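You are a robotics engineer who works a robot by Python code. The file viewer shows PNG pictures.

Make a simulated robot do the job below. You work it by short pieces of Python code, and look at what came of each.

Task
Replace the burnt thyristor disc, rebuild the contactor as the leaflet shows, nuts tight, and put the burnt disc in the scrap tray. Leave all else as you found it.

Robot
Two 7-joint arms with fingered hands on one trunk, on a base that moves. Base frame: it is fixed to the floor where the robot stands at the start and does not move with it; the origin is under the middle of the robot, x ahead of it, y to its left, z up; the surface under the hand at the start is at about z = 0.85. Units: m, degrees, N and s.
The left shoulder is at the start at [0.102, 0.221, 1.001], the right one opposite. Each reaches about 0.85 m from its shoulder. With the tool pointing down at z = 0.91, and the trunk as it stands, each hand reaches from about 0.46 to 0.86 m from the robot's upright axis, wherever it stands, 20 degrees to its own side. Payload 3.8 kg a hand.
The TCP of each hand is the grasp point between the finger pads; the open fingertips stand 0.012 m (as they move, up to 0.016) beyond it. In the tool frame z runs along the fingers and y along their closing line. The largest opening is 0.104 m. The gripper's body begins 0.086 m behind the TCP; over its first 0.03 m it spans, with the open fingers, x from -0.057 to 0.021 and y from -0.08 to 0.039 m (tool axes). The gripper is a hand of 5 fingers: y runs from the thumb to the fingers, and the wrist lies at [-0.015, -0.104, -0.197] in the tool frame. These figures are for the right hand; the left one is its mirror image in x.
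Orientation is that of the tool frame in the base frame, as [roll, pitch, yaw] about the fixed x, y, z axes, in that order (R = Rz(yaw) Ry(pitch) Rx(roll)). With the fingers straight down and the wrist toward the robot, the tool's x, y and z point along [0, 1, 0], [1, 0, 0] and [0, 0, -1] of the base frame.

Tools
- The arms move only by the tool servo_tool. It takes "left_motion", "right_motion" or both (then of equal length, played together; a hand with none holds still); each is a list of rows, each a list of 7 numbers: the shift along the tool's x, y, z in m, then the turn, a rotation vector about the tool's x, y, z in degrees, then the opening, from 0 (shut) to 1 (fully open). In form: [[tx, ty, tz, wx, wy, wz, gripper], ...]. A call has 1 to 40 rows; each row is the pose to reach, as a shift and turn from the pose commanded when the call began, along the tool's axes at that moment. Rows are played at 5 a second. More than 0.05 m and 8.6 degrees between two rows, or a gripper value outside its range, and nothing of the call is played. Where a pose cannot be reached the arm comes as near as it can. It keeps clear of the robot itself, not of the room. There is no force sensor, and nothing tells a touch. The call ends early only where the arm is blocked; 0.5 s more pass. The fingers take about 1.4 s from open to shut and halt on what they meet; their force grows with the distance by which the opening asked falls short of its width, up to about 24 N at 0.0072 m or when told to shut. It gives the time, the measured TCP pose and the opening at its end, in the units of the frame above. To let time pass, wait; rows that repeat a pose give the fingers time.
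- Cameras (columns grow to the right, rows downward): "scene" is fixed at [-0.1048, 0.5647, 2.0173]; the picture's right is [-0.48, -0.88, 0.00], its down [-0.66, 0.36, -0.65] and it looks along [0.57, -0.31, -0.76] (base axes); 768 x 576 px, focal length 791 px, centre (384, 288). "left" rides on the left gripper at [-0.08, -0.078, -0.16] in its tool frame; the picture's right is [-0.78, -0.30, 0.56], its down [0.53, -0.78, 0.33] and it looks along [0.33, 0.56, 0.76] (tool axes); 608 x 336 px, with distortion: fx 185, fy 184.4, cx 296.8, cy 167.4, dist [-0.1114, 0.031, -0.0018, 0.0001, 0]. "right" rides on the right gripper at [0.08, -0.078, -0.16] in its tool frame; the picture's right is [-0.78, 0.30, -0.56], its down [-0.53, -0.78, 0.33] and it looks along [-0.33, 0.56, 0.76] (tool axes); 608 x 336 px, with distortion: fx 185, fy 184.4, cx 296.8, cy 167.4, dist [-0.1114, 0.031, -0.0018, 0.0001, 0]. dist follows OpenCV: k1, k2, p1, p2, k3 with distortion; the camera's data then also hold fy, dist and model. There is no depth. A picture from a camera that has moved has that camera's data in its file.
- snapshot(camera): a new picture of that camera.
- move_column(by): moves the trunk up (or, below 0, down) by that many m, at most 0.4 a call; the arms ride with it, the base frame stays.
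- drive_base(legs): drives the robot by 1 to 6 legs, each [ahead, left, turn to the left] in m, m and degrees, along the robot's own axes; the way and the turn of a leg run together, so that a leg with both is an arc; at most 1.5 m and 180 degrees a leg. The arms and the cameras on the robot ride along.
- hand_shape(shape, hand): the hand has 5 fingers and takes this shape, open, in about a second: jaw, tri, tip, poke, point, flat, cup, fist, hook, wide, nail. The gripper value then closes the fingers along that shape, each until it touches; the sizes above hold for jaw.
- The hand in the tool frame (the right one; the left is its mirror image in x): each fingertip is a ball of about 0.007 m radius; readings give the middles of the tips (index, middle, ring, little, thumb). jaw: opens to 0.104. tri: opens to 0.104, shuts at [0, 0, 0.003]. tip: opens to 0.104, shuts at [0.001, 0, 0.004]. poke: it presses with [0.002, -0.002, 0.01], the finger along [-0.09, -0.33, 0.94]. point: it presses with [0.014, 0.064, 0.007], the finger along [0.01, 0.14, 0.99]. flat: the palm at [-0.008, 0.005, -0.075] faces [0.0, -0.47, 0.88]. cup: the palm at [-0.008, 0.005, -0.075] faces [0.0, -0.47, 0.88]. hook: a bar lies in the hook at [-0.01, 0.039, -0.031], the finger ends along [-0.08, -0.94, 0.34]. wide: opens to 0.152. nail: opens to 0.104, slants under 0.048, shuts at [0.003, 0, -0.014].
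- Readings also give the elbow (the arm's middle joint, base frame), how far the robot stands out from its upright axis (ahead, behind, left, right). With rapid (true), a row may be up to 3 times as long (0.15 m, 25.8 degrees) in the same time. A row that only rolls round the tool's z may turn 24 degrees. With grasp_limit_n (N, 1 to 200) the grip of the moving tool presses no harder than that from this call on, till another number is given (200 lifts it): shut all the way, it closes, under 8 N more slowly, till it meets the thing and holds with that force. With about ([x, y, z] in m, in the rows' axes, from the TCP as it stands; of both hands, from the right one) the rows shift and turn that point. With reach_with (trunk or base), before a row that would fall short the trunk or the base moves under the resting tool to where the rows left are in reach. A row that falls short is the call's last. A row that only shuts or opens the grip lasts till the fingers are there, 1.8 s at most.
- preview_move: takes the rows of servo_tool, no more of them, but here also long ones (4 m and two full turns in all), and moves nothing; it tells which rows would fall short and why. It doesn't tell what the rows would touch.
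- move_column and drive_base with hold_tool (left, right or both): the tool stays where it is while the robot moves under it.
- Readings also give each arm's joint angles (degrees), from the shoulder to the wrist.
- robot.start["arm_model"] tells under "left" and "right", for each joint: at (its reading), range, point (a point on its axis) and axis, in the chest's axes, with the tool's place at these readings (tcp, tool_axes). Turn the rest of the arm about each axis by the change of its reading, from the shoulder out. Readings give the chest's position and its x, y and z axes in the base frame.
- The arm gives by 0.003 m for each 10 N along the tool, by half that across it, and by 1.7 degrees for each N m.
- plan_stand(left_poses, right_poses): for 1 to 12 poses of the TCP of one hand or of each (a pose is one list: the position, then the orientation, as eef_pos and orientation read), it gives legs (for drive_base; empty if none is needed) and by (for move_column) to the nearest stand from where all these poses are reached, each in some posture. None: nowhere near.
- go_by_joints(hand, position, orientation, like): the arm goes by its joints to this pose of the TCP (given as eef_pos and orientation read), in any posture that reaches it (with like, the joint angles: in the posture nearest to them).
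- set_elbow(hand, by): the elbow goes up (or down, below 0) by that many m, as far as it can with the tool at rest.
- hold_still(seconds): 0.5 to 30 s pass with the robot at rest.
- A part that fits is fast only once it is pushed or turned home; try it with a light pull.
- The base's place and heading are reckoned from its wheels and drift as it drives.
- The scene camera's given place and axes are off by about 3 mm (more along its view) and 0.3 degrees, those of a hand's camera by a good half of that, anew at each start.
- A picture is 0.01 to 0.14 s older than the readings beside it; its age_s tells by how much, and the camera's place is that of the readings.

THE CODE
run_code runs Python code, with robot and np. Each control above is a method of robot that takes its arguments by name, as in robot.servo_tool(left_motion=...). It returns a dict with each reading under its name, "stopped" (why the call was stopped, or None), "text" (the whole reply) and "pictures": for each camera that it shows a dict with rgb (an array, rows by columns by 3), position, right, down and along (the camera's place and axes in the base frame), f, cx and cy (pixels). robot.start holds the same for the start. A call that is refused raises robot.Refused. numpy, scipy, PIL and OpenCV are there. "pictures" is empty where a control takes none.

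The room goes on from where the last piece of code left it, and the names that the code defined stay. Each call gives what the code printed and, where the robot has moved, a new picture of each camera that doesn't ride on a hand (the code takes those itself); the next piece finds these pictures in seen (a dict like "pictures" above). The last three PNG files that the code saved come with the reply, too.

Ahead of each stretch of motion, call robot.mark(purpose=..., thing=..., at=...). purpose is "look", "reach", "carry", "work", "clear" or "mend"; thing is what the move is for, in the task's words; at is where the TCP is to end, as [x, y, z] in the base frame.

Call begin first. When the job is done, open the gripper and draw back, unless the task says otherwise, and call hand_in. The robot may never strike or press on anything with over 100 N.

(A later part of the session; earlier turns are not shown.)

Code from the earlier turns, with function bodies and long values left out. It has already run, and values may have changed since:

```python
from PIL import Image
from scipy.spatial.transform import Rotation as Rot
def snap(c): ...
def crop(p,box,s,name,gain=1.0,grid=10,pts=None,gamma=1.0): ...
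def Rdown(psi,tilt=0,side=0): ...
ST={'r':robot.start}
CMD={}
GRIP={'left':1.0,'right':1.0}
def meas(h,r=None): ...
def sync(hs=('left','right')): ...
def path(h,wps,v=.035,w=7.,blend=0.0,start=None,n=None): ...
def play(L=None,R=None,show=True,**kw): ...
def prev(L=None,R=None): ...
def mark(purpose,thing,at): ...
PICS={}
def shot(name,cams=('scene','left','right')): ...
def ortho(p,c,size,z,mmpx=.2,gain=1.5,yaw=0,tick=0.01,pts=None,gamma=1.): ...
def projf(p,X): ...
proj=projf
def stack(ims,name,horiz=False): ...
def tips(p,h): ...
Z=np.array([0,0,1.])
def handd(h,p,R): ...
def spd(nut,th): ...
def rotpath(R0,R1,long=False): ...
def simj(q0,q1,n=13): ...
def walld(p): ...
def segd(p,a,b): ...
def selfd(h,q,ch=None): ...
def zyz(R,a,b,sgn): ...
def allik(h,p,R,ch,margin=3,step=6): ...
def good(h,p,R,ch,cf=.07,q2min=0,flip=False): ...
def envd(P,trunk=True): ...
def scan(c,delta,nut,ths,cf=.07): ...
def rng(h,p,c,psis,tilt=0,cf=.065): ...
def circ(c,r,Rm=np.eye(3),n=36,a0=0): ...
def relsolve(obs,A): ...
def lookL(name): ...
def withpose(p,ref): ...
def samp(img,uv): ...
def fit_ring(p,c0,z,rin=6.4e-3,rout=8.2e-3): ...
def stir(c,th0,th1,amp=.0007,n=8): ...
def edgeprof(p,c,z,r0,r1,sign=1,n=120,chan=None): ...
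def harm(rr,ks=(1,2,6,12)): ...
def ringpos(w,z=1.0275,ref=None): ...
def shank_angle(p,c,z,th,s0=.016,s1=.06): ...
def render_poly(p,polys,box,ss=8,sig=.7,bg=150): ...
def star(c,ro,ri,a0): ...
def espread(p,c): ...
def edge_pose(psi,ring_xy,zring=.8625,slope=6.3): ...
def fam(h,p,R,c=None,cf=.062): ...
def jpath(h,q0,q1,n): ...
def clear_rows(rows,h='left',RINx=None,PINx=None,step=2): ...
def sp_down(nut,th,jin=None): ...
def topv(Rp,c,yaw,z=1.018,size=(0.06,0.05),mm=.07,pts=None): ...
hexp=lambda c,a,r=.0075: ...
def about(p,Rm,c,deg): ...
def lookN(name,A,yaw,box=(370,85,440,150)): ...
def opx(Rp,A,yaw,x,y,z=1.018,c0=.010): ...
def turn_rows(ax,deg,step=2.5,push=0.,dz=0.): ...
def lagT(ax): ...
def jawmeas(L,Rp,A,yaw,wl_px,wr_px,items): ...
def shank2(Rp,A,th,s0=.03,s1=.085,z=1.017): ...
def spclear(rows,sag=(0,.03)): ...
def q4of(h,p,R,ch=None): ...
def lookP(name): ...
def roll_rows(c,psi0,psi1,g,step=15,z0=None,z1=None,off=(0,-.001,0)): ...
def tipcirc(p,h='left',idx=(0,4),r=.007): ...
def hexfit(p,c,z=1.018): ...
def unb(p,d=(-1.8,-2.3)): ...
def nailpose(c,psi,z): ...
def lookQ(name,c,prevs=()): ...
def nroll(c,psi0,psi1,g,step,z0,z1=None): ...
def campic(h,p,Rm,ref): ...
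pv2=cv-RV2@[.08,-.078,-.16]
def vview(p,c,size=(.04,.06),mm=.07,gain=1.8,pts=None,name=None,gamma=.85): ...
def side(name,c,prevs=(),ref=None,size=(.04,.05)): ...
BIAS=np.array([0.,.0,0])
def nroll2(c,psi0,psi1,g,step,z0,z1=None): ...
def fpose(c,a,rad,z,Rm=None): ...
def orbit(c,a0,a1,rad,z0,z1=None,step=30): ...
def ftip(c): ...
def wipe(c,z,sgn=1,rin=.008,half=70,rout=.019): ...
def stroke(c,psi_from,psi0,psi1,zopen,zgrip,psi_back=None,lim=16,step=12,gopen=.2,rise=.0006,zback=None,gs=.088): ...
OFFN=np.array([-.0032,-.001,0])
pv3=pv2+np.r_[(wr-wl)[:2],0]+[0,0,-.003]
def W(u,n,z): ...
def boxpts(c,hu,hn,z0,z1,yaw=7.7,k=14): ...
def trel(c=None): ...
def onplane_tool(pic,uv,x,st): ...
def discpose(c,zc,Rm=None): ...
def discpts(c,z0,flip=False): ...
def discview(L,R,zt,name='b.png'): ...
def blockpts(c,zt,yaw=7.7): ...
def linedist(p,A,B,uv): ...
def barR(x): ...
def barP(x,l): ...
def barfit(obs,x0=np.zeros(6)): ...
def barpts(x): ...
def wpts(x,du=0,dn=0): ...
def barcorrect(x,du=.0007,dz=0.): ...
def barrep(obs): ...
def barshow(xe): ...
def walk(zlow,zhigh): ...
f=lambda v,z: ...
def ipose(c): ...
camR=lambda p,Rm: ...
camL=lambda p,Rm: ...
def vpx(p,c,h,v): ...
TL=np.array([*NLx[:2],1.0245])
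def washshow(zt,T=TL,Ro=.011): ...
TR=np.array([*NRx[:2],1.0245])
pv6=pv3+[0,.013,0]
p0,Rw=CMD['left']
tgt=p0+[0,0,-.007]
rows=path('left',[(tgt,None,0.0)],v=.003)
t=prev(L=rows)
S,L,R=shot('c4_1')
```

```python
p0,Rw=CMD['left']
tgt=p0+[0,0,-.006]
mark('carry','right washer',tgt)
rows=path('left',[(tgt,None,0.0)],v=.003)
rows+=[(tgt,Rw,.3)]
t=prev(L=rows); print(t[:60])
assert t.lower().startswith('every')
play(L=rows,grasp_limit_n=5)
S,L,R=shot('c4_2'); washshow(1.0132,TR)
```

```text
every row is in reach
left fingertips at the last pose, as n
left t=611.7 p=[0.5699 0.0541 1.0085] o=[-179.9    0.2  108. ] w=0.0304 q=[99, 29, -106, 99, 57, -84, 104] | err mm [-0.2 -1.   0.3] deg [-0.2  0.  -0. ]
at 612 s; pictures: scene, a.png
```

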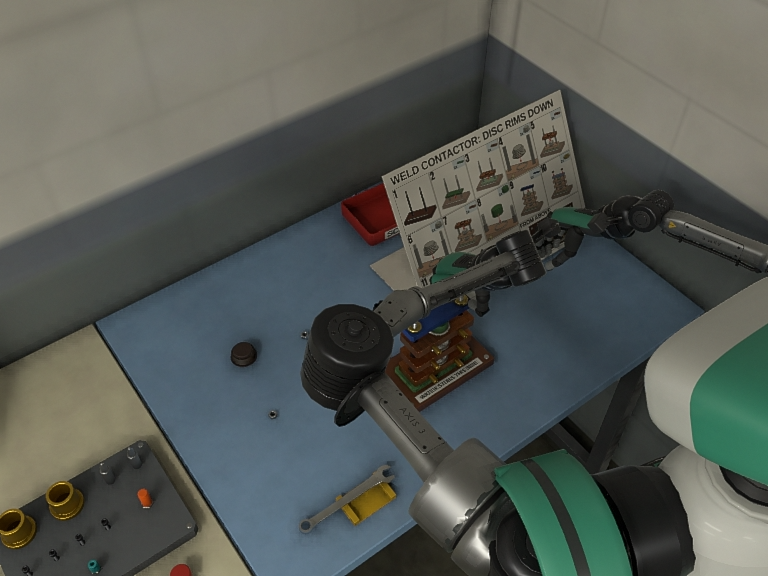

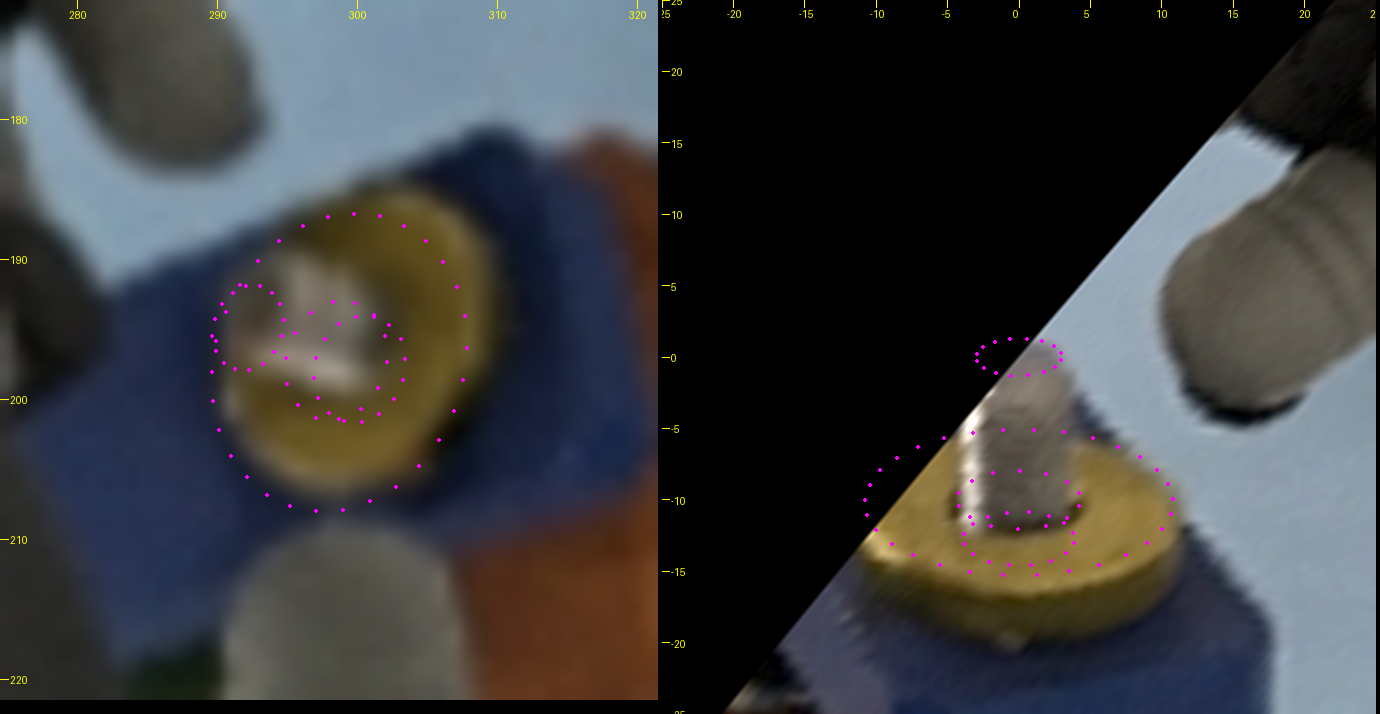

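```python
print(BIAS,OFFN,pv2,pv3,pv6)
print(proj(R,TR),R['position'])
print(ST['r']['right_joints'] if 'right_joints' in ST['r'] else list(ST['r'].keys()))
```

```text
[0. 0. 0.] [-0.0032 -0.001   0.    ] [ 0.6043 -0.0761  0.9592] [ 0.6173 -0.1716  0.9562] [ 0.6173 -0.1586  0.9562]
[[ 0.5166 69.9886]] [ 0.5239 -0.158   1.1281]
['stopped', 'text', 'time_s', 'left_eef_pos', 'left_orientation', 'left_gripper_width', 'left_shape', 'left_fingertips', 'left_joint angles', 'left_elbow', 'right_eef_pos', 'right_orientation', 'right_gripper_width', 'right_shape', 'right_fingertips', 'right_joint angles', 'right_elbow', "left joints allow a turn about the tool's z of", 'trunk travel left (down, up)', 'robot x, y, heading', 'stands out', 'chest position', 'chest axes', 'pictures']
at 612 s; pictures: none, as the robot has not moved
```

```python
print(ST['r']['right_joint angles'])
pr,Rr=meas('right'); print(pr,Rot.from_matrix(Rr).as_euler('xyz',degrees=True))
for dp,ps,ti,sd in [((0,0,0),95.7,5,22),((0,0,0),95.7,5,28),((0,0.02,0),95.7,5,30),((0,0,0.02),95.7,5,22),((0,0.02,0.01),95.7,5,30),((0,0.03,0.0),95.7,5,34),((-0.02,0,0.01),95.7,5,22),((0.02,0,0.0),95.7,5,22),((0.0,0.02,0.0),92,5,32)]:
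    p_=pr+np.array(dp); R_=Rdown(ps,ti,sd); cp=campic('right',p_,R_,R)
    rows=path('right',[(p_,R_,.15)],start=(pr,Rr,.15))
    print(dp,ps,ti,sd,proj(cp,TR).round(0),proj(cp,TL).round(0),cp['position'],'handd %.3f'%handd('right',p_,R_),prev(R=rows)[:40].replace('\n',' '))
```

```text
[70.1, 39.2, -76.3, 73.2, -95.8, 38.4, -163.6]
[ 0.6178 -0.1622  0.9576] [174.9 -22.   97.6]
(0, 0, 0) 95.7 5 22 [[ 1. 69.]] [[-565. -128.]] [ 0.5231 -0.1579  1.1276] handd 0.079 every row is in reach right fingertips a
(0, 0, 0) 95.7 5 28 [[39. 98.]] [[-181.   34.]] [ 0.5249 -0.1764  1.1281] handd 0.076 every row is in reach right fingertips a
(0, 0.02, 0) 95.7 5 30 [[ 67. 114.]] [[-84.  72.]] [ 0.5255 -0.1626  1.1278] handd 0.072 every row is in reach right fingertips a
(0, 0, 0.02) 95.7 5 22 [[40. 99.]] [[-277.   -4.]] [ 0.5231 -0.1579  1.1476] handd 0.089 every row is in reach right fingertips a
(0, 0.02, 0.01) 95.7 5 30 [[ 78. 124.]] [[-49.  89.]] [ 0.5255 -0.1626  1.1378] handd 0.077 every row is in reach right fingertips a
(0, 0.03, 0.0) 95.7 5 34 [[ 87. 128.]] [[-12. 104.]] [ 0.5269 -0.1649  1.1266] handd 0.069 every row is in reach right fingertips a
(-0.02, 0, 0.01) 95.7 5 22 [[63. 78.]] [[-194.  -18.]] [ 0.5031 -0.1579  1.1376] handd 0.100 every row is in reach right fingertips a
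(0.02, 0, 0.0) 95.7 5 22 [[-83.  71.]] [[-1162.  -251.]] [ 0.5431 -0.1579  1.1276] handd 0.062 every row is in reach right fingertips a
(0.0, 0.02, 0.0) 92 5 32 [[ 58. 129.]] [[-115.   94.]] [ 0.5247 -0.1628  1.1273] handd 0.074 every row is in reach right fingertips a
at 612 s; pictures: scene
```

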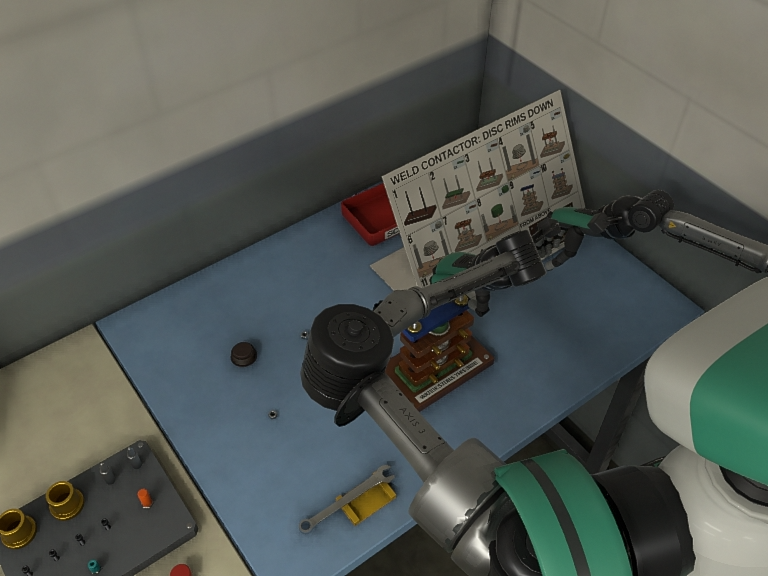

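```python
sync(('right',))
pr,Rr=meas('right')
pv7=pr+[0,.012,0]; RV3=Rdown(95.7,5,26)
NR0=np.array([.741,.269,0])
ph,Rh=nailpose(NR0,98,.872)
p0,R0_=CMD['left']
rowsL=path('left',[(p0+[0,0,.03],None,.3,.012),((.60,.17,1.05),Rdown(104),.24),((.725,.258,.96),Rdown(98),.2),(ph+[0,0,.025],Rh,.2),(ph,Rh,.2,.015)],v=.035,blend=.7)
rowsR=path('right',[(pv7,RV3,.15)],v=.006,w=2)
print(len(rowsL),min(handd('left',a,b) for a,b,c in rowsL[3:]),min(envd(camL(a,b)[None]).min() for a,b,c in rowsL))
t=prev(L=rowsL,R=rowsR); print(t[:60])
assert t.lower().startswith('every')
mark('reach','nut',ph)
play(L=rowsL,R=rowsR,grasp_limit_n=5)
S,L,R=shot('c4_3'); RREF=R
stack([crop(L,(260,160,350,240),8,None,gain=1.5),ortho(unb(L),NR0,(.05,.05),.8575,mmpx=.08,tick=.005)],'a.png',True)
vview(R,TR,size=(.05,.05),name='b.png')
```

```text
16 0.010000000000000016 0.10590510452102123
every row is in reach
left fingertips at the last pose, as n
left t=615.3 p=[0.7407 0.2718 0.8712] o=[180.    0.1  98. ] w=0.0213 q=[83, 39, -109, 58, 62, -40, 61] | err mm [-0.8 -0.5 -0.8] deg [-0.1 -0.  -0. ]
right t=615.3 p=[ 0.6178 -0.1494  0.9575] o=[174.5 -25.5  97.9] w=0.0161 q=[68, 38, -75, 72, -92, 38, -166] | err mm [ 0.   0.8 -0.1] deg [-0.4 -0.  -0.2]
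at 615 s; pictures: scene, a.png, b.png
```

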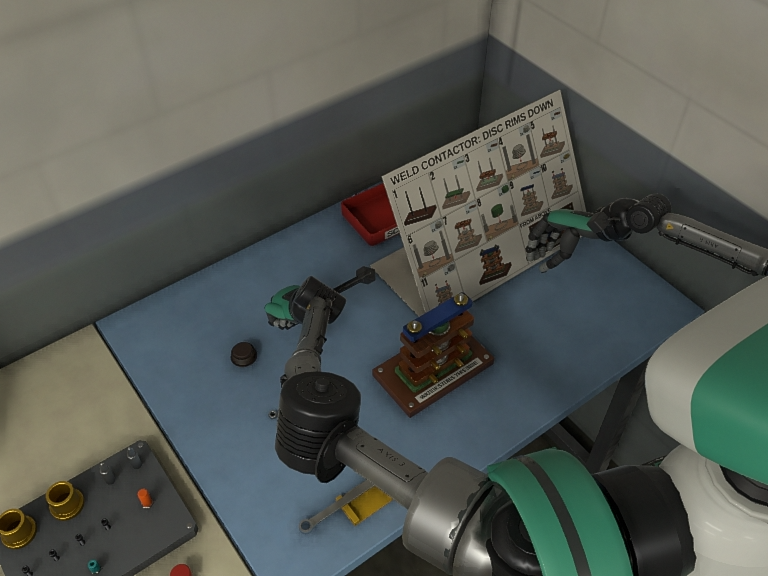

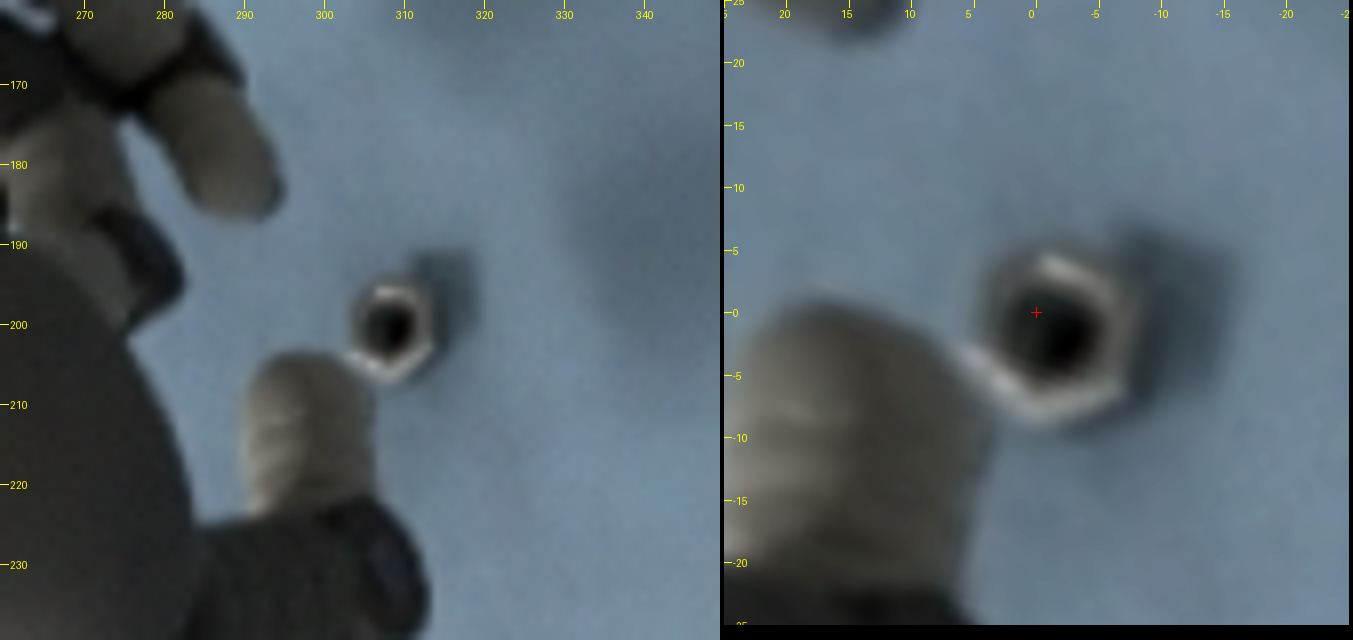

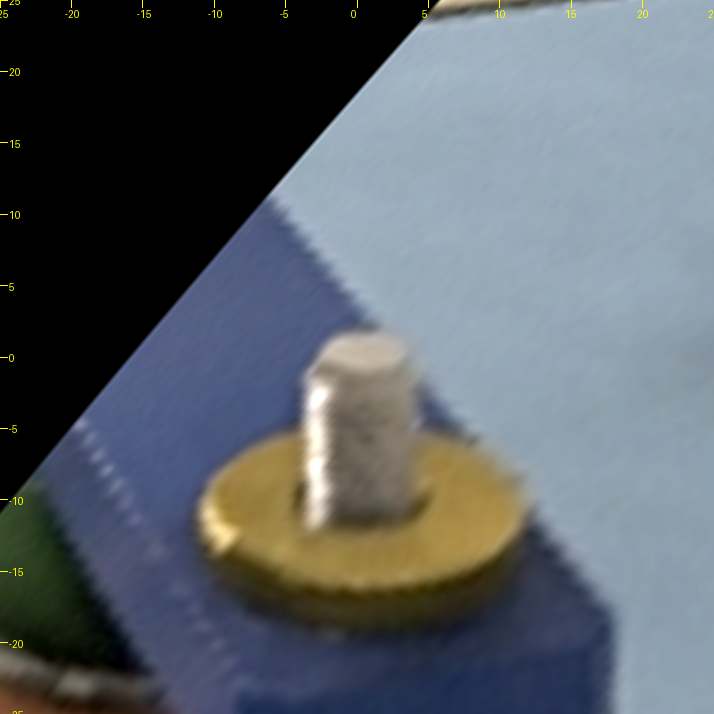

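```python
def hexpts(c,z,a0,r=.0075,n=6):
    V=[np.array([c[0]+r*np.cos(np.radians(a0+60*k)),c[1]+r*np.sin(np.radians(a0+60*k)),z]) for k in range(7)]
    return np.array([V[k]+(V[k+1]-V[k])*s for k in range(6) for s in np.linspace(0,1,n,endpoint=False)])
ims=[]
for k in range(3):
    Lk=snap('left'); ims.append(Lk['rgb'].astype(float))
La=dict(L); La['rgb']=np.mean(ims,0).astype(np.uint8)
c=NR0+[-.0016,-.0013,0]
stack([ortho(unb(La),c,(.03,.03),.8575,mmpx=.06,tick=.005,gain=2.0,gamma=.8),ortho(unb(La),c,(.03,.03),.8575,mmpx=.06,tick=.005,gain=2.0,gamma=.8,pts=hexpts(c,.8575,-5,.0072))],'a.png',True)
print([k for k in PICS if k[0].startswith('c3_7') and k[1]=='l'])
for k in PICS:
    if k[1]=='l' and k[0].startswith('c3_'):
        q=PICS[k]; d=np.linalg.norm(q['position']-[.741,.269,.857]); uv=proj(q,np.array([.741,.269,.857]))[0]
        if d<.27: print(k,round(d,3),uv.round())
```

```text
[('c3_7', 'l'), ('c3_70', 'l'), ('c3_71', 'l'), ('c3_72', 'l'), ('c3_73', 'l'), ('c3_74', 'l'), ('c3_75', 'l'), ('c3_76', 'l'), ('c3_77', 'l'), ('c3_78', 'l'), ('c3_79', 'l')]
('c3_5', 'l') 0.171 [422. 158.]
('c3_6', 'l') 0.17 [421. 157.]
('c3_7', 'l') 0.214 [537. 102.]
('c3_8', 'l') 0.184 [554.  64.]
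('c3_9', 'l') 0.184 [553.  65.]
('c3_29', 'l') 0.239 [331. 152.]
('c3_30', 'l') 0.216 [321. 144.]
('c3_31', 'l') 0.216 [320. 144.]
('c3_33', 'l') 0.234 [304. 178.]
('c3_34', 'l') 0.214 [297. 170.]
('c3_35', 'l') 0.215 [298. 170.]
('c3_36', 'l') 0.228 [305. 174.]
('c3_37', 'l') 0.188 [297. 200.]
('c3_38', 'l') 0.188 [296. 200.]
('c3_39', 'l') 0.216 [376. 142.]
('c3_40', 'l') 0.228 [318. 123.]
('c3_41', 'l') 0.228 [318. 124.]
('c3_42', 'l') 0.239 [324. 132.]
('c3_45', 'l') 0.236 [347. 129.]
('c3_46', 'l') 0.227 [308. 144.]
('c3_47', 'l') 0.224 [306. 143.]
('c3_48', 'l') 0.234 [311. 148.]
('c3_77', 'l') 0.228 [295. 163.]
('c3_78', 'l') 0.21 [284. 158.]
('c3_79', 'l') 0.211 [284. 155.]
('c3_80', 'l') 0.226 [294. 163.]
('c3_81', 'l') 0.245 [301. 167.]
at 615 s; pictures: a.png
```

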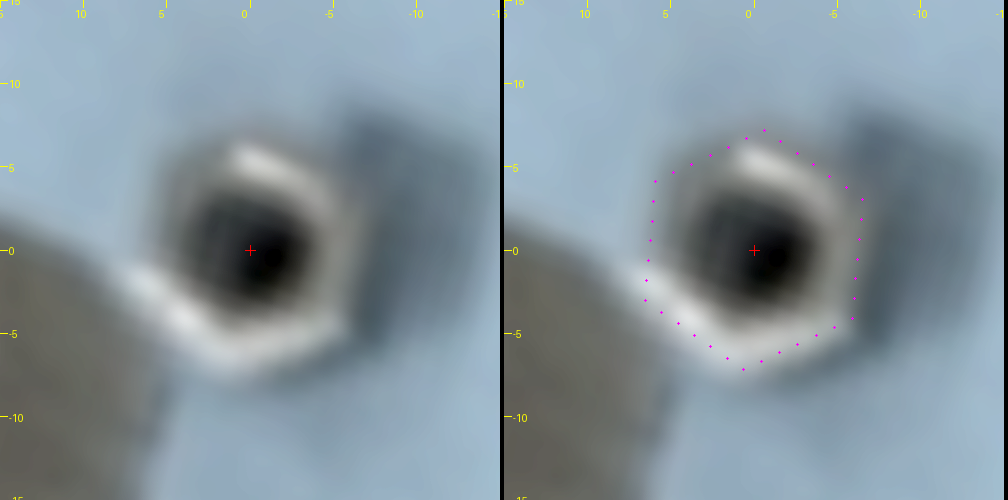

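```python
cN=NR0+[-.0016,-.0011,0]
pg,Rg=nailpose(cN,111.5,.8475)
cp=campic('left',pg,Rg,unb(L)); print('pred px',proj(cp,np.array([*cN[:2],.8575])))
rows=path('left',[(pg+[0,0,.012],Rg,.2),(pg,Rg,.2,.005)],v=.008,w=5,blend=.4)
t=prev(L=rows); print(t[:60]); assert t.lower().startswith('every')
mark('reach','nut',pg)
play(L=rows,grasp_limit_n=5)
S,L,R=shot('c4_4')
stack([crop(L,(272,175,322,220),14,None,gain=1.6,pts=[(293.5,196.2)]),ortho(unb(L),cN,(.04,.04),.8575,mmpx=.065,tick=.005,pts=tips(L,'left')[[0,4]])],'a.png',True)
print(tips(L,'left')[[0,4]])
```

```text
pred px [[295.5853 195.7135]]
every row is in reach
left fingertips at the last pose, as n
left t=617.0 p=[0.739  0.2709 0.8481] o=[179.8   0.2 111.4] w=0.0213 q=[81, 34, -111, 53, 58, -46, 78] | err mm [-0.2 -0.3  0.6] deg [-0.1 -0.3 -0.1]
[[0.7571 0.2751 0.862 ]
 [0.7233 0.2623 0.8635]]
at 617 s; pictures: scene, a.png
```

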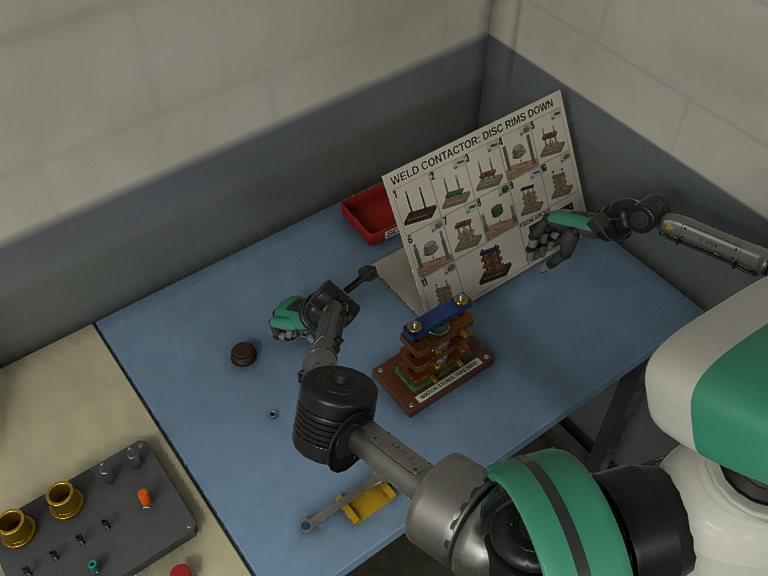

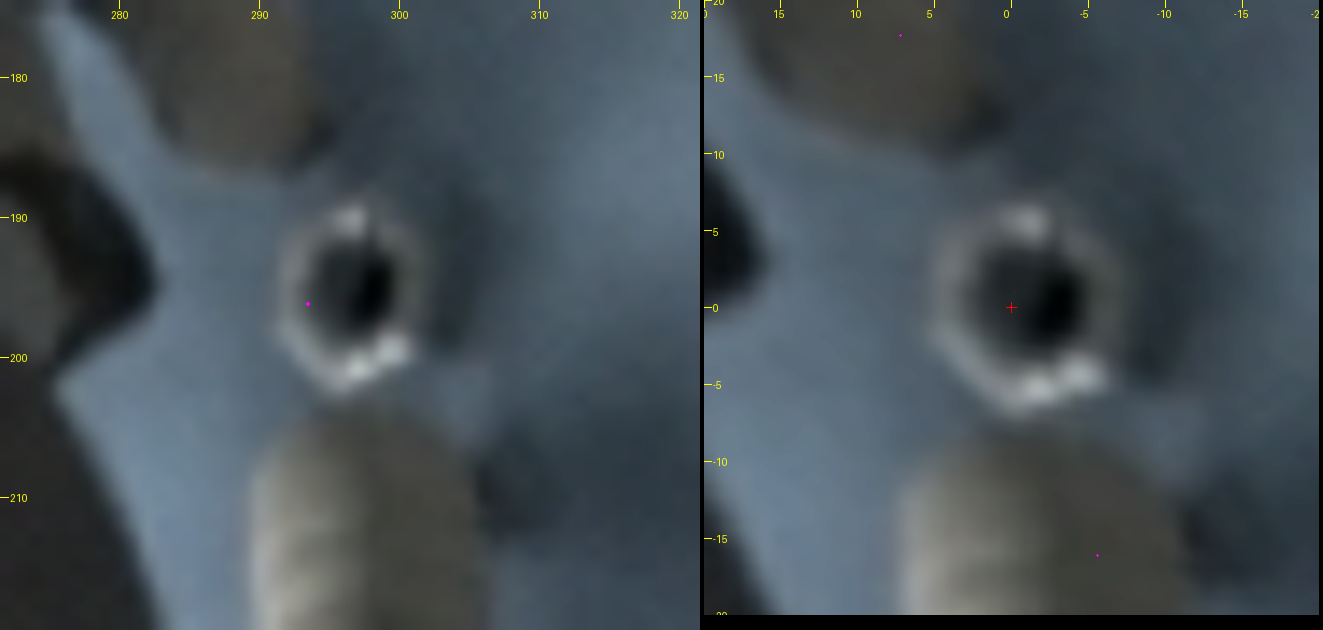

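```python
ims=[]
for k in ['c3_34','c3_35','c3_36','c3_37','c4_4']:
    q=PICS[k,'l']; P_,R_=meas('left',q['state']); print(k,P_,q['state']['left_gripper_width'])
    ims.append(crop(q,(278,175,314,220),9,None,gain=1.6,pts=proj(unb(q),tipcirc(q))))
stack(ims,'a.png',True)
```

```text
c3_34 [0.703  0.2618 0.8609] 0.0222
c3_35 [0.7028 0.2618 0.8614] 0.0083
c3_36 [0.7027 0.2617 0.8768] 0.0074
c3_37 [0.7409 0.2711 0.8474] 0.0073
c4_4 [0.739  0.2709 0.8481] 0.0213
at 617 s; pictures: a.png
```

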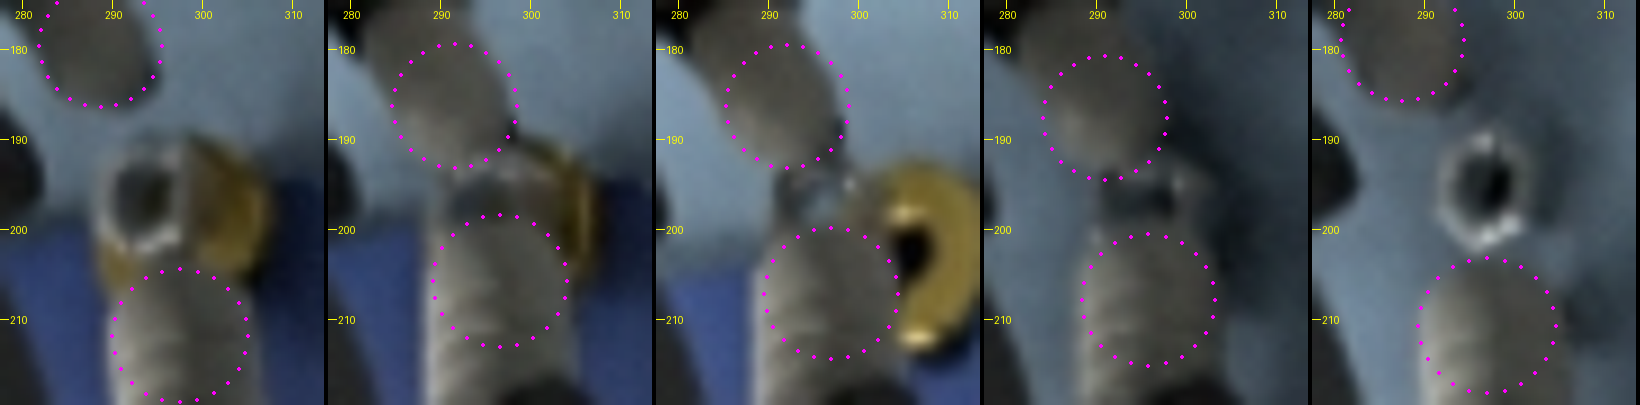

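```python
p0,Rg=CMD['left']
p1=p0+Rg@[-.0018,0,0]; p1[2]=.8455
p2=p1.copy(); p2[2]=.843
rows=[(p1,Rg,.2),(p2,Rg,.2)]
mark('reach','nut',p2)
play(L=rows,grasp_limit_n=5)
S,L,R=shot('c4_5')
a=crop(L,(278,175,314,220),12,None,gain=1.6,pts=proj(unb(L),tipcirc(L)))
print(tips(L,'left')[[0,4]]); a.save('a.png')
```

```text
left t=617.8 p=[0.7391 0.2692 0.8438] o=[179.8   0.2 111.3] w=0.0213 q=[80, 33, -111, 52, 57, -45, 78] | err mm [-0.7 -0.4  0.8] deg [-0.1 -0.3 -0.2]
[[0.7572 0.2734 0.8577]
 [0.7234 0.2607 0.8592]]
at 618 s; pictures: scene, a.png
```

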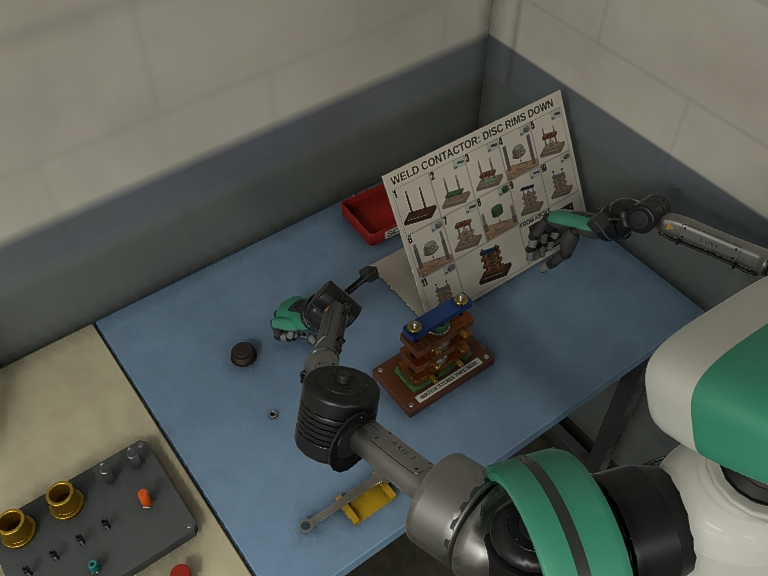

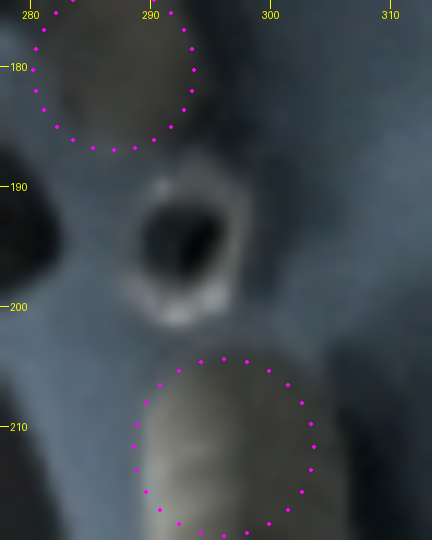

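```python
p2,Rg=CMD['left']
mark('reach','nut',p2)
r=play(L=[(p2,Rg,0.0)],grasp_limit_n=5)
mark('carry','nut',p2+[0,0,.024])
r=play(L=[(p2+[0,0,dz],Rg,0.0) for dz in (.004,.012,.020,.026)],grasp_limit_n=5)
S,L,R=shot('c4_6')
a=crop(L,(278,175,314,220),12,None,gain=1.6,pts=proj(unb(L),tipcirc(L)))
print(tips(L,'left')[[0,4]],r['left_fingertips']); a.save('a.png')
```

```text
left t=618.9 p=[0.7392 0.2692 0.844 ] o=[179.8   0.2 111.3] w=0.0103 q=[80, 33, -111, 52, 57, -45, 78] | err mm [-0.6 -0.4  1. ] deg [-0.1 -0.3 -0.2]
left t=620.1 p=[0.7407 0.2697 0.8678] o=[179.7   0.2 111.3] w=0.0083 q=[83, 35, -110, 56, 57, -48, 77] | err mm [ 0.9  0.1 -1.2] deg [-0.1 -0.4 -0.2]
[[0.751  0.2702 0.8822]
 [0.7287 0.2625 0.8826]] [[-0.0033, 0.0099, -0.0143], [0.0089, -0.0031, -0.0577], [0.0255, -0.0051, -0.0638], [0.0373, -0.0065, -0.0686], [-0.0024, -0.0137, -0.0149]]
at 620 s; pictures: scene, a.png
```

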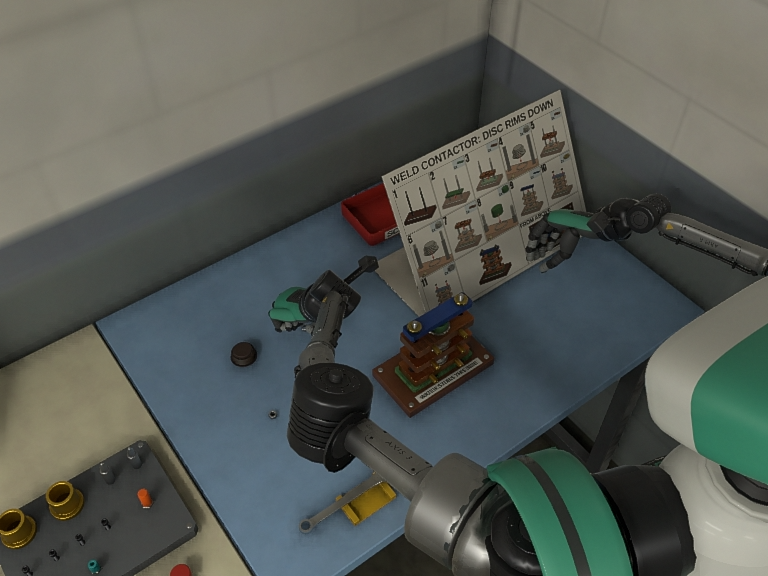

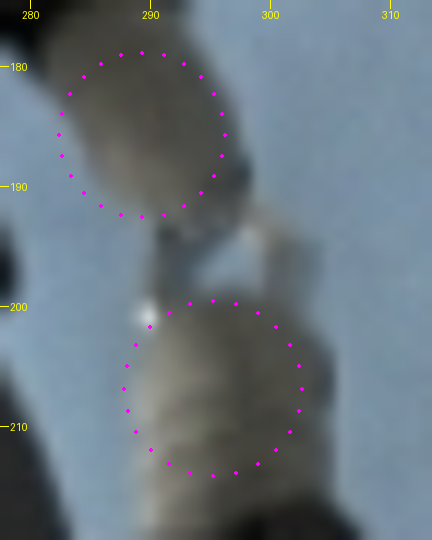

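```python
Rn=Rdown(110); offh=np.array([-.004,-.002,0])
ph=np.array([*TR[:2],1.025])-Rn@offh
p0,_=CMD['left']
rows=path('left',[((.73,.262,.95),Rn,0.),((.66,.20,1.045),None,0.),(ph+[0.005,0.01,.022],None,0.),(ph,Rn,0.,.008)],v=.03,blend=.7)
print(len(rows),[round(handd('left',a,b),3) for a,b,c in rows])
t=prev(L=rows); print(t[:60]); assert t.lower().startswith('every')
mark('carry','nut',ph)
play(L=rows,grasp_limit_n=5)
def nutshow(zt,T=TR,a0=None,name='a.png'):
    a0=Rot.from_matrix(CMD['left'][1]).as_euler('xyz',degrees=True)[2] if a0 is None else a0
    wp=np.vstack([hexpts(T,zt,a0,.0075,4),hexpts(T,zt-.0063,a0,.0075,1)])
    studp=np.vstack([circ(np.array([*T[:2],z]),r_,np.eye(3),16) for z,r_ in((1.0245,.003),(1.0132,.011))])
    stack([crop(L,(275,172,322,222),12,None,gain=1.6,pts=proj(unb(L),np.vstack([studp,wp]))),vview(withpose(R,RREF),T+[0,0,.003],size=(.042,.05),pts=np.vstack([studp,wp]))],name,True)
S,L,R=shot('c4_7'); nutshow(1.0375)
```

```text
17 [np.float64(0.021), np.float64(0.05), np.float64(0.078), np.float64(0.102), np.float64(0.105), np.float64(0.096), np.float64(0.089), np.float64(0.08), np.float64(0.064), np.float64(0.05), np.float64(0.036), np.float64(0.027), np.float64(0.017), np.float64(0.006), np.float64(-0.001), np.float64(-0.008), np.float64(-0.011)]
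every row is in reach
left fingertips at the last pose, as n
left t=624.0 p=[0.5701 0.0543 1.0247] o=[-179.8    0.1  110. ] w=0.0083 q=[101, 28, -105, 98, 60, -86, 105] | err mm [ 0.2 -0.8 -0.3] deg [-0.2  0.2 -0. ]
at 624 s; pictures: scene, a.png
```

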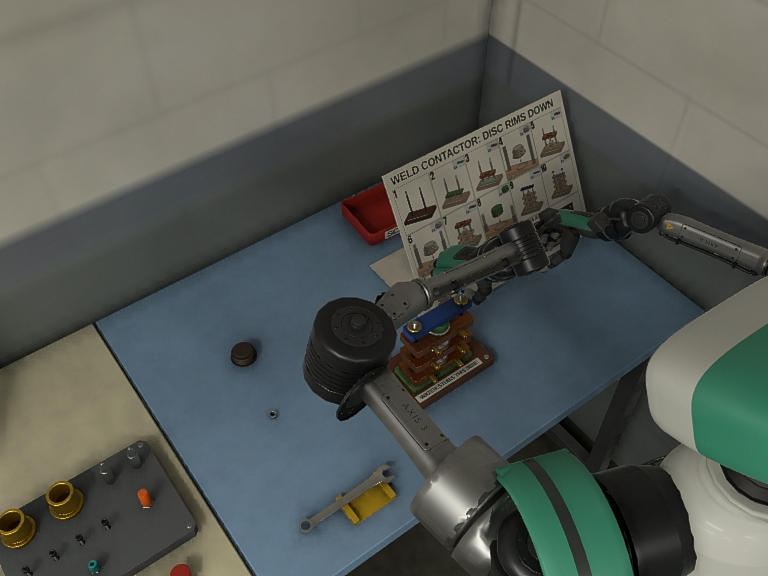

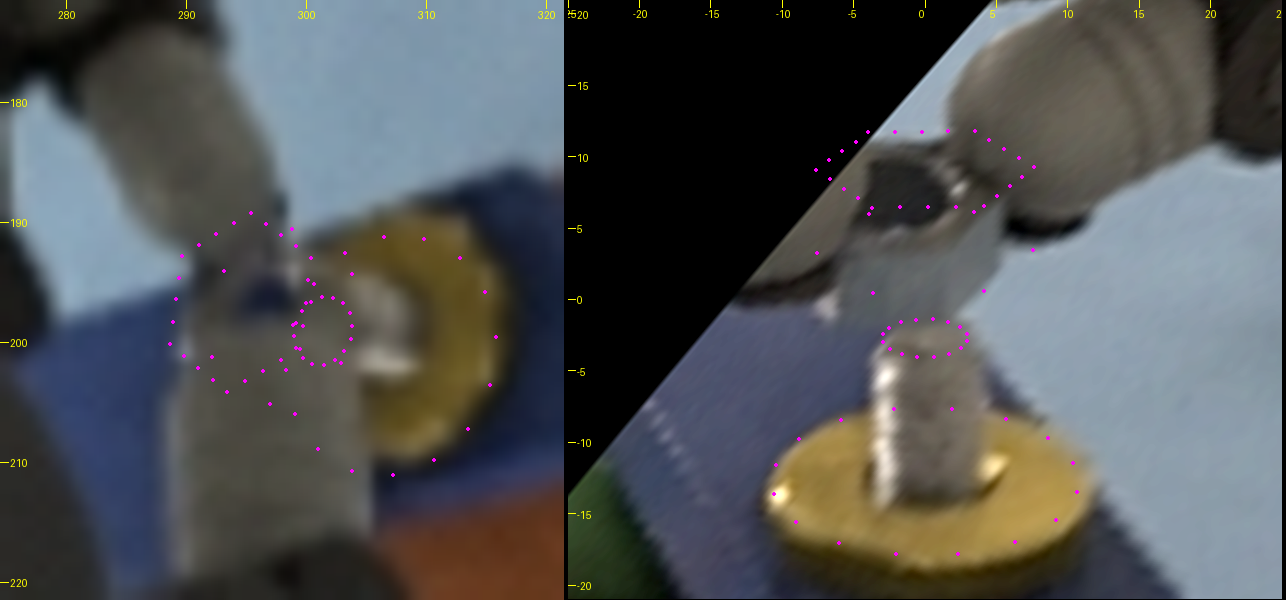

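```python
ims=[snap('right')['rgb'].astype(float) for k in range(4)]; Ra=dict(R); Ra['rgb']=np.mean(ims,0).astype(np.uint8)
ims=[snap('left')['rgb'].astype(float) for k in range(4)]; La=dict(L); La['rgb']=np.mean(ims,0).astype(np.uint8)
stack([crop(La,(280,180,320,215),18,None,gain=1.8),vview(withpose(Ra,RREF),TR+[0,0,.005],size=(.032,.036),mm=.05,gain=2.0)],'a.png',True)
print(RREF['position'],L['position'])
# triangulate nut top hole centre
for zt in (1.035,1.036,1.037,1.038):
    print(zt,proj(unb(L),np.array([*TR[:2],zt])),proj(unb(L),np.array([*TR[:2],zt-.0063])))
print(proj(unb(L),np.array([*TR[:2],1.0132])),proj(unb(L),TR))
```

```text
[ 0.5254 -0.1556  1.1292] [ 0.5241 -0.0483  1.1864]
1.035 [[295.8477 197.1072]] [[299.2359 198.3088]]
1.036 [[295.2933 196.9103]] [[298.7099 198.1225]]
1.037 [[294.7342 196.7117]] [[298.1795 197.9345]]
1.038 [[294.1703 196.5113]] [[297.6446 197.7449]]
[[306.8669 201.0044]] [[301.3987 199.0743]]
at 624 s; pictures: a.png
```

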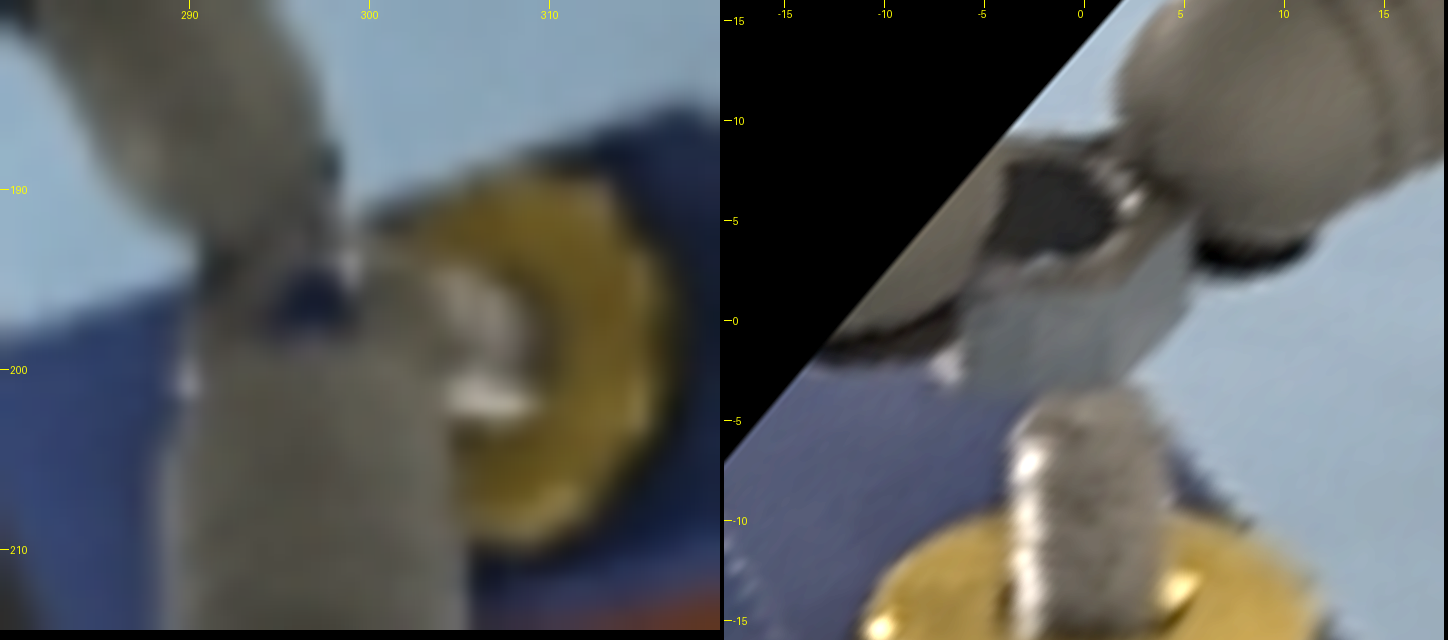

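```python
from scipy.optimize import least_squares
def vuv(p,c,q):
    c=np.array(c,float); a=c-p['position']; a/=np.linalg.norm(a); r_=np.cross(a,Z); r_/=np.linalg.norm(r_); u_=np.cross(r_,a)
    v=q-p['position']; q2=p['position']+v*((c-p['position'])@a)/(v@a)-c; return np.array([q2@r_,q2@u_])*1e3
c5=TR+[0,0,.005]
print('stud top pred',vuv(RREF,c5,TR))
def solve(pxL,dL,uvR,dR):
    f_=lambda X:np.r_[(proj(unb(L),X)[0]+dL-pxL)*1.0,(vuv(RREF,c5,X)+dR-uvR)*2]
    s=least_squares(f_,TR+[0,0,.008]); return (s.x-TR)*1e3,s.fun
print(solve(np.array([297.2,197.7]),np.array([1.1,-1.3]),np.array([-1.9,2.8]),np.array([.3,-.1])))
print(solve(np.array([297.2,197.0]),np.array([1.1,-1.3]),np.array([-1.9,2.8]),np.array([.3,-.1])))
P_,R_=meas('left'); print((tips(L,'left')[[0,4]]-TR)*1e3)
```

```text
stud top pred [ 0.     -4.4793]
(array([-1.7763,  1.5355,  7.7088]), array([0.0274, 0.5834, 0.2825, 0.0681]))
(array([-1.6525,  1.4643,  7.7648]), array([0.0539, 1.1433, 0.5535, 0.1337]))
[[ 11.1788   3.967   14.4711]
 [-11.3041  -3.2571  15.1519]]
at 624 s; pictures: none, as the robot has not moved
```

```python
p0,R0_=CMD['left']
nc=TR+np.array([-1.7,1.3,7.7])/1e3
nn=np.array([np.sin(np.radians(13))*np.cos(np.radians(257)),np.sin(np.radians(13))*np.sin(np.radians(257)),np.cos(np.radians(13))])
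axv=np.cross(nn,Z); axv/=np.linalg.norm(axv); Q=Rot.from_rotvec(axv*np.radians(12)).as_matrix()
ncT=np.array([*TR[:2],TR[2]+.0052])
p1=ncT+Q@(p0-nc); R1=Q@R0_
rows=path('left',[(p1,R1,0.)],v=.002,w=4)
t=prev(L=rows); print(t[:60],p1); assert t.lower().startswith('every')
mark('carry','nut',p1)
play(L=rows,grasp_limit_n=5)
def nview(name,gain=2.0):
    global S,L,R
    S,L,R=shot(name)
    ims=[snap('right')['rgb'].astype(float) for k in range(2)]+[R['rgb']]; Ra=dict(R); Ra['rgb']=np.mean(ims,0).astype(np.uint8)
    pts=np.vstack([circ(np.array([*TT[:2],z]),r_,np.eye(3),16) for z,r_ in((1.0245,.003),(1.0132,.011))])
    stack([crop(L,(280,180,320,215),16,None,gain=1.8,pts=proj(unb(L),pts)),vview(withpose(Ra,RREF),TT+[0,0,.0],size=(.034,.038),mm=.05,gain=gain)],'a.png',True)
TT=TR; nview('c4_8')
print(proj(unb(L),ncT),proj(unb(L),np.array([*TR[:2],1.0132])))
```

```text
every row is in reach
left fingertips at the last pose, as n [0.5712 0.0523 1.0219]
left t=625.0 p=[0.5708 0.0518 1.0212] o=[-173.4    9.8  110.6] w=0.0083 q=[98, 36, -102, 101, 61, -77, 106] | err mm [-0.4 -0.5 -0.7] deg [0.2 0.1 0. ]
[[296.6224 198.3958]] [[302.3138 201.003 ]]
at 625 s; pictures: scene, a.png
```

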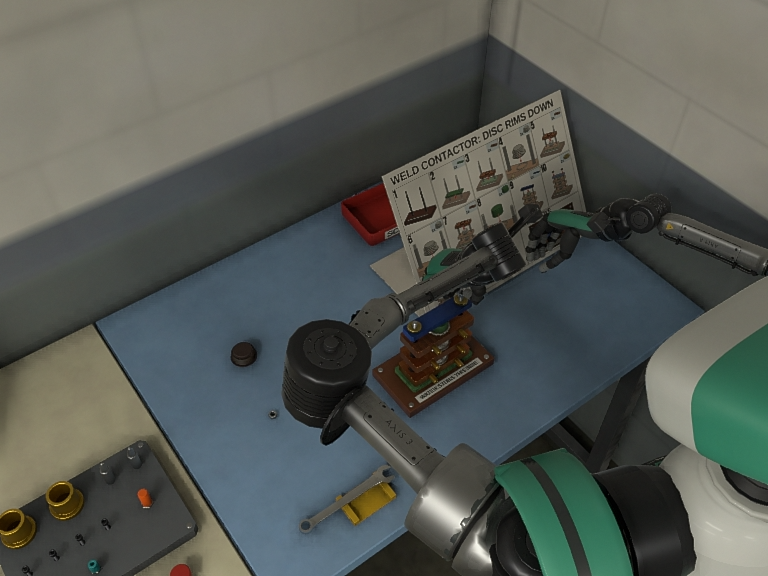

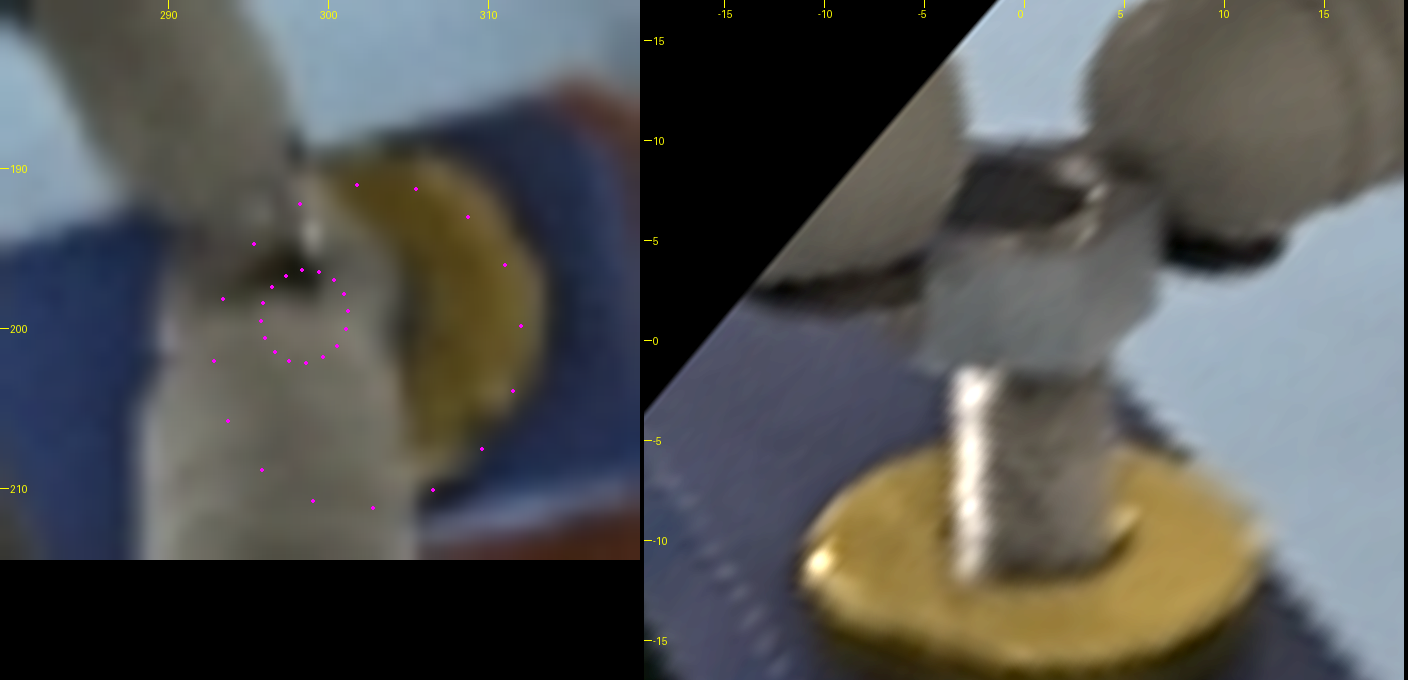

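```python
p0,R1=CMD['left']
pa=p0+[.0007,-.0003,-.0008]; pb=pa+[0,0,-.0045]
rows=[(pa,R1,0.)]+path('left',[(pb,R1,0.)],v=.0018,start=(pa,R1,0.))
t=prev(L=rows); assert t.lower().startswith('every')
mark('carry','nut',pb)
r=play(L=rows,grasp_limit_n=5); print(r['left_fingertips'])
nview('c4_9')
```

```text
left t=626.2 p=[0.5707 0.053  1.0162] o=[-173.4    9.9  110.6] w=0.0083 q=[97, 35, -102, 100, 60, -77, 106] | err mm [-1.2  1.  -0.4] deg [0.1 0.  0. ]
[[-0.0033, 0.0099, -0.0143], [0.0089, -0.0031, -0.0577], [0.0255, -0.0051, -0.0638], [0.0373, -0.0065, -0.0686], [-0.0024, -0.0137, -0.0149]]
at 626 s; pictures: scene, a.png
```

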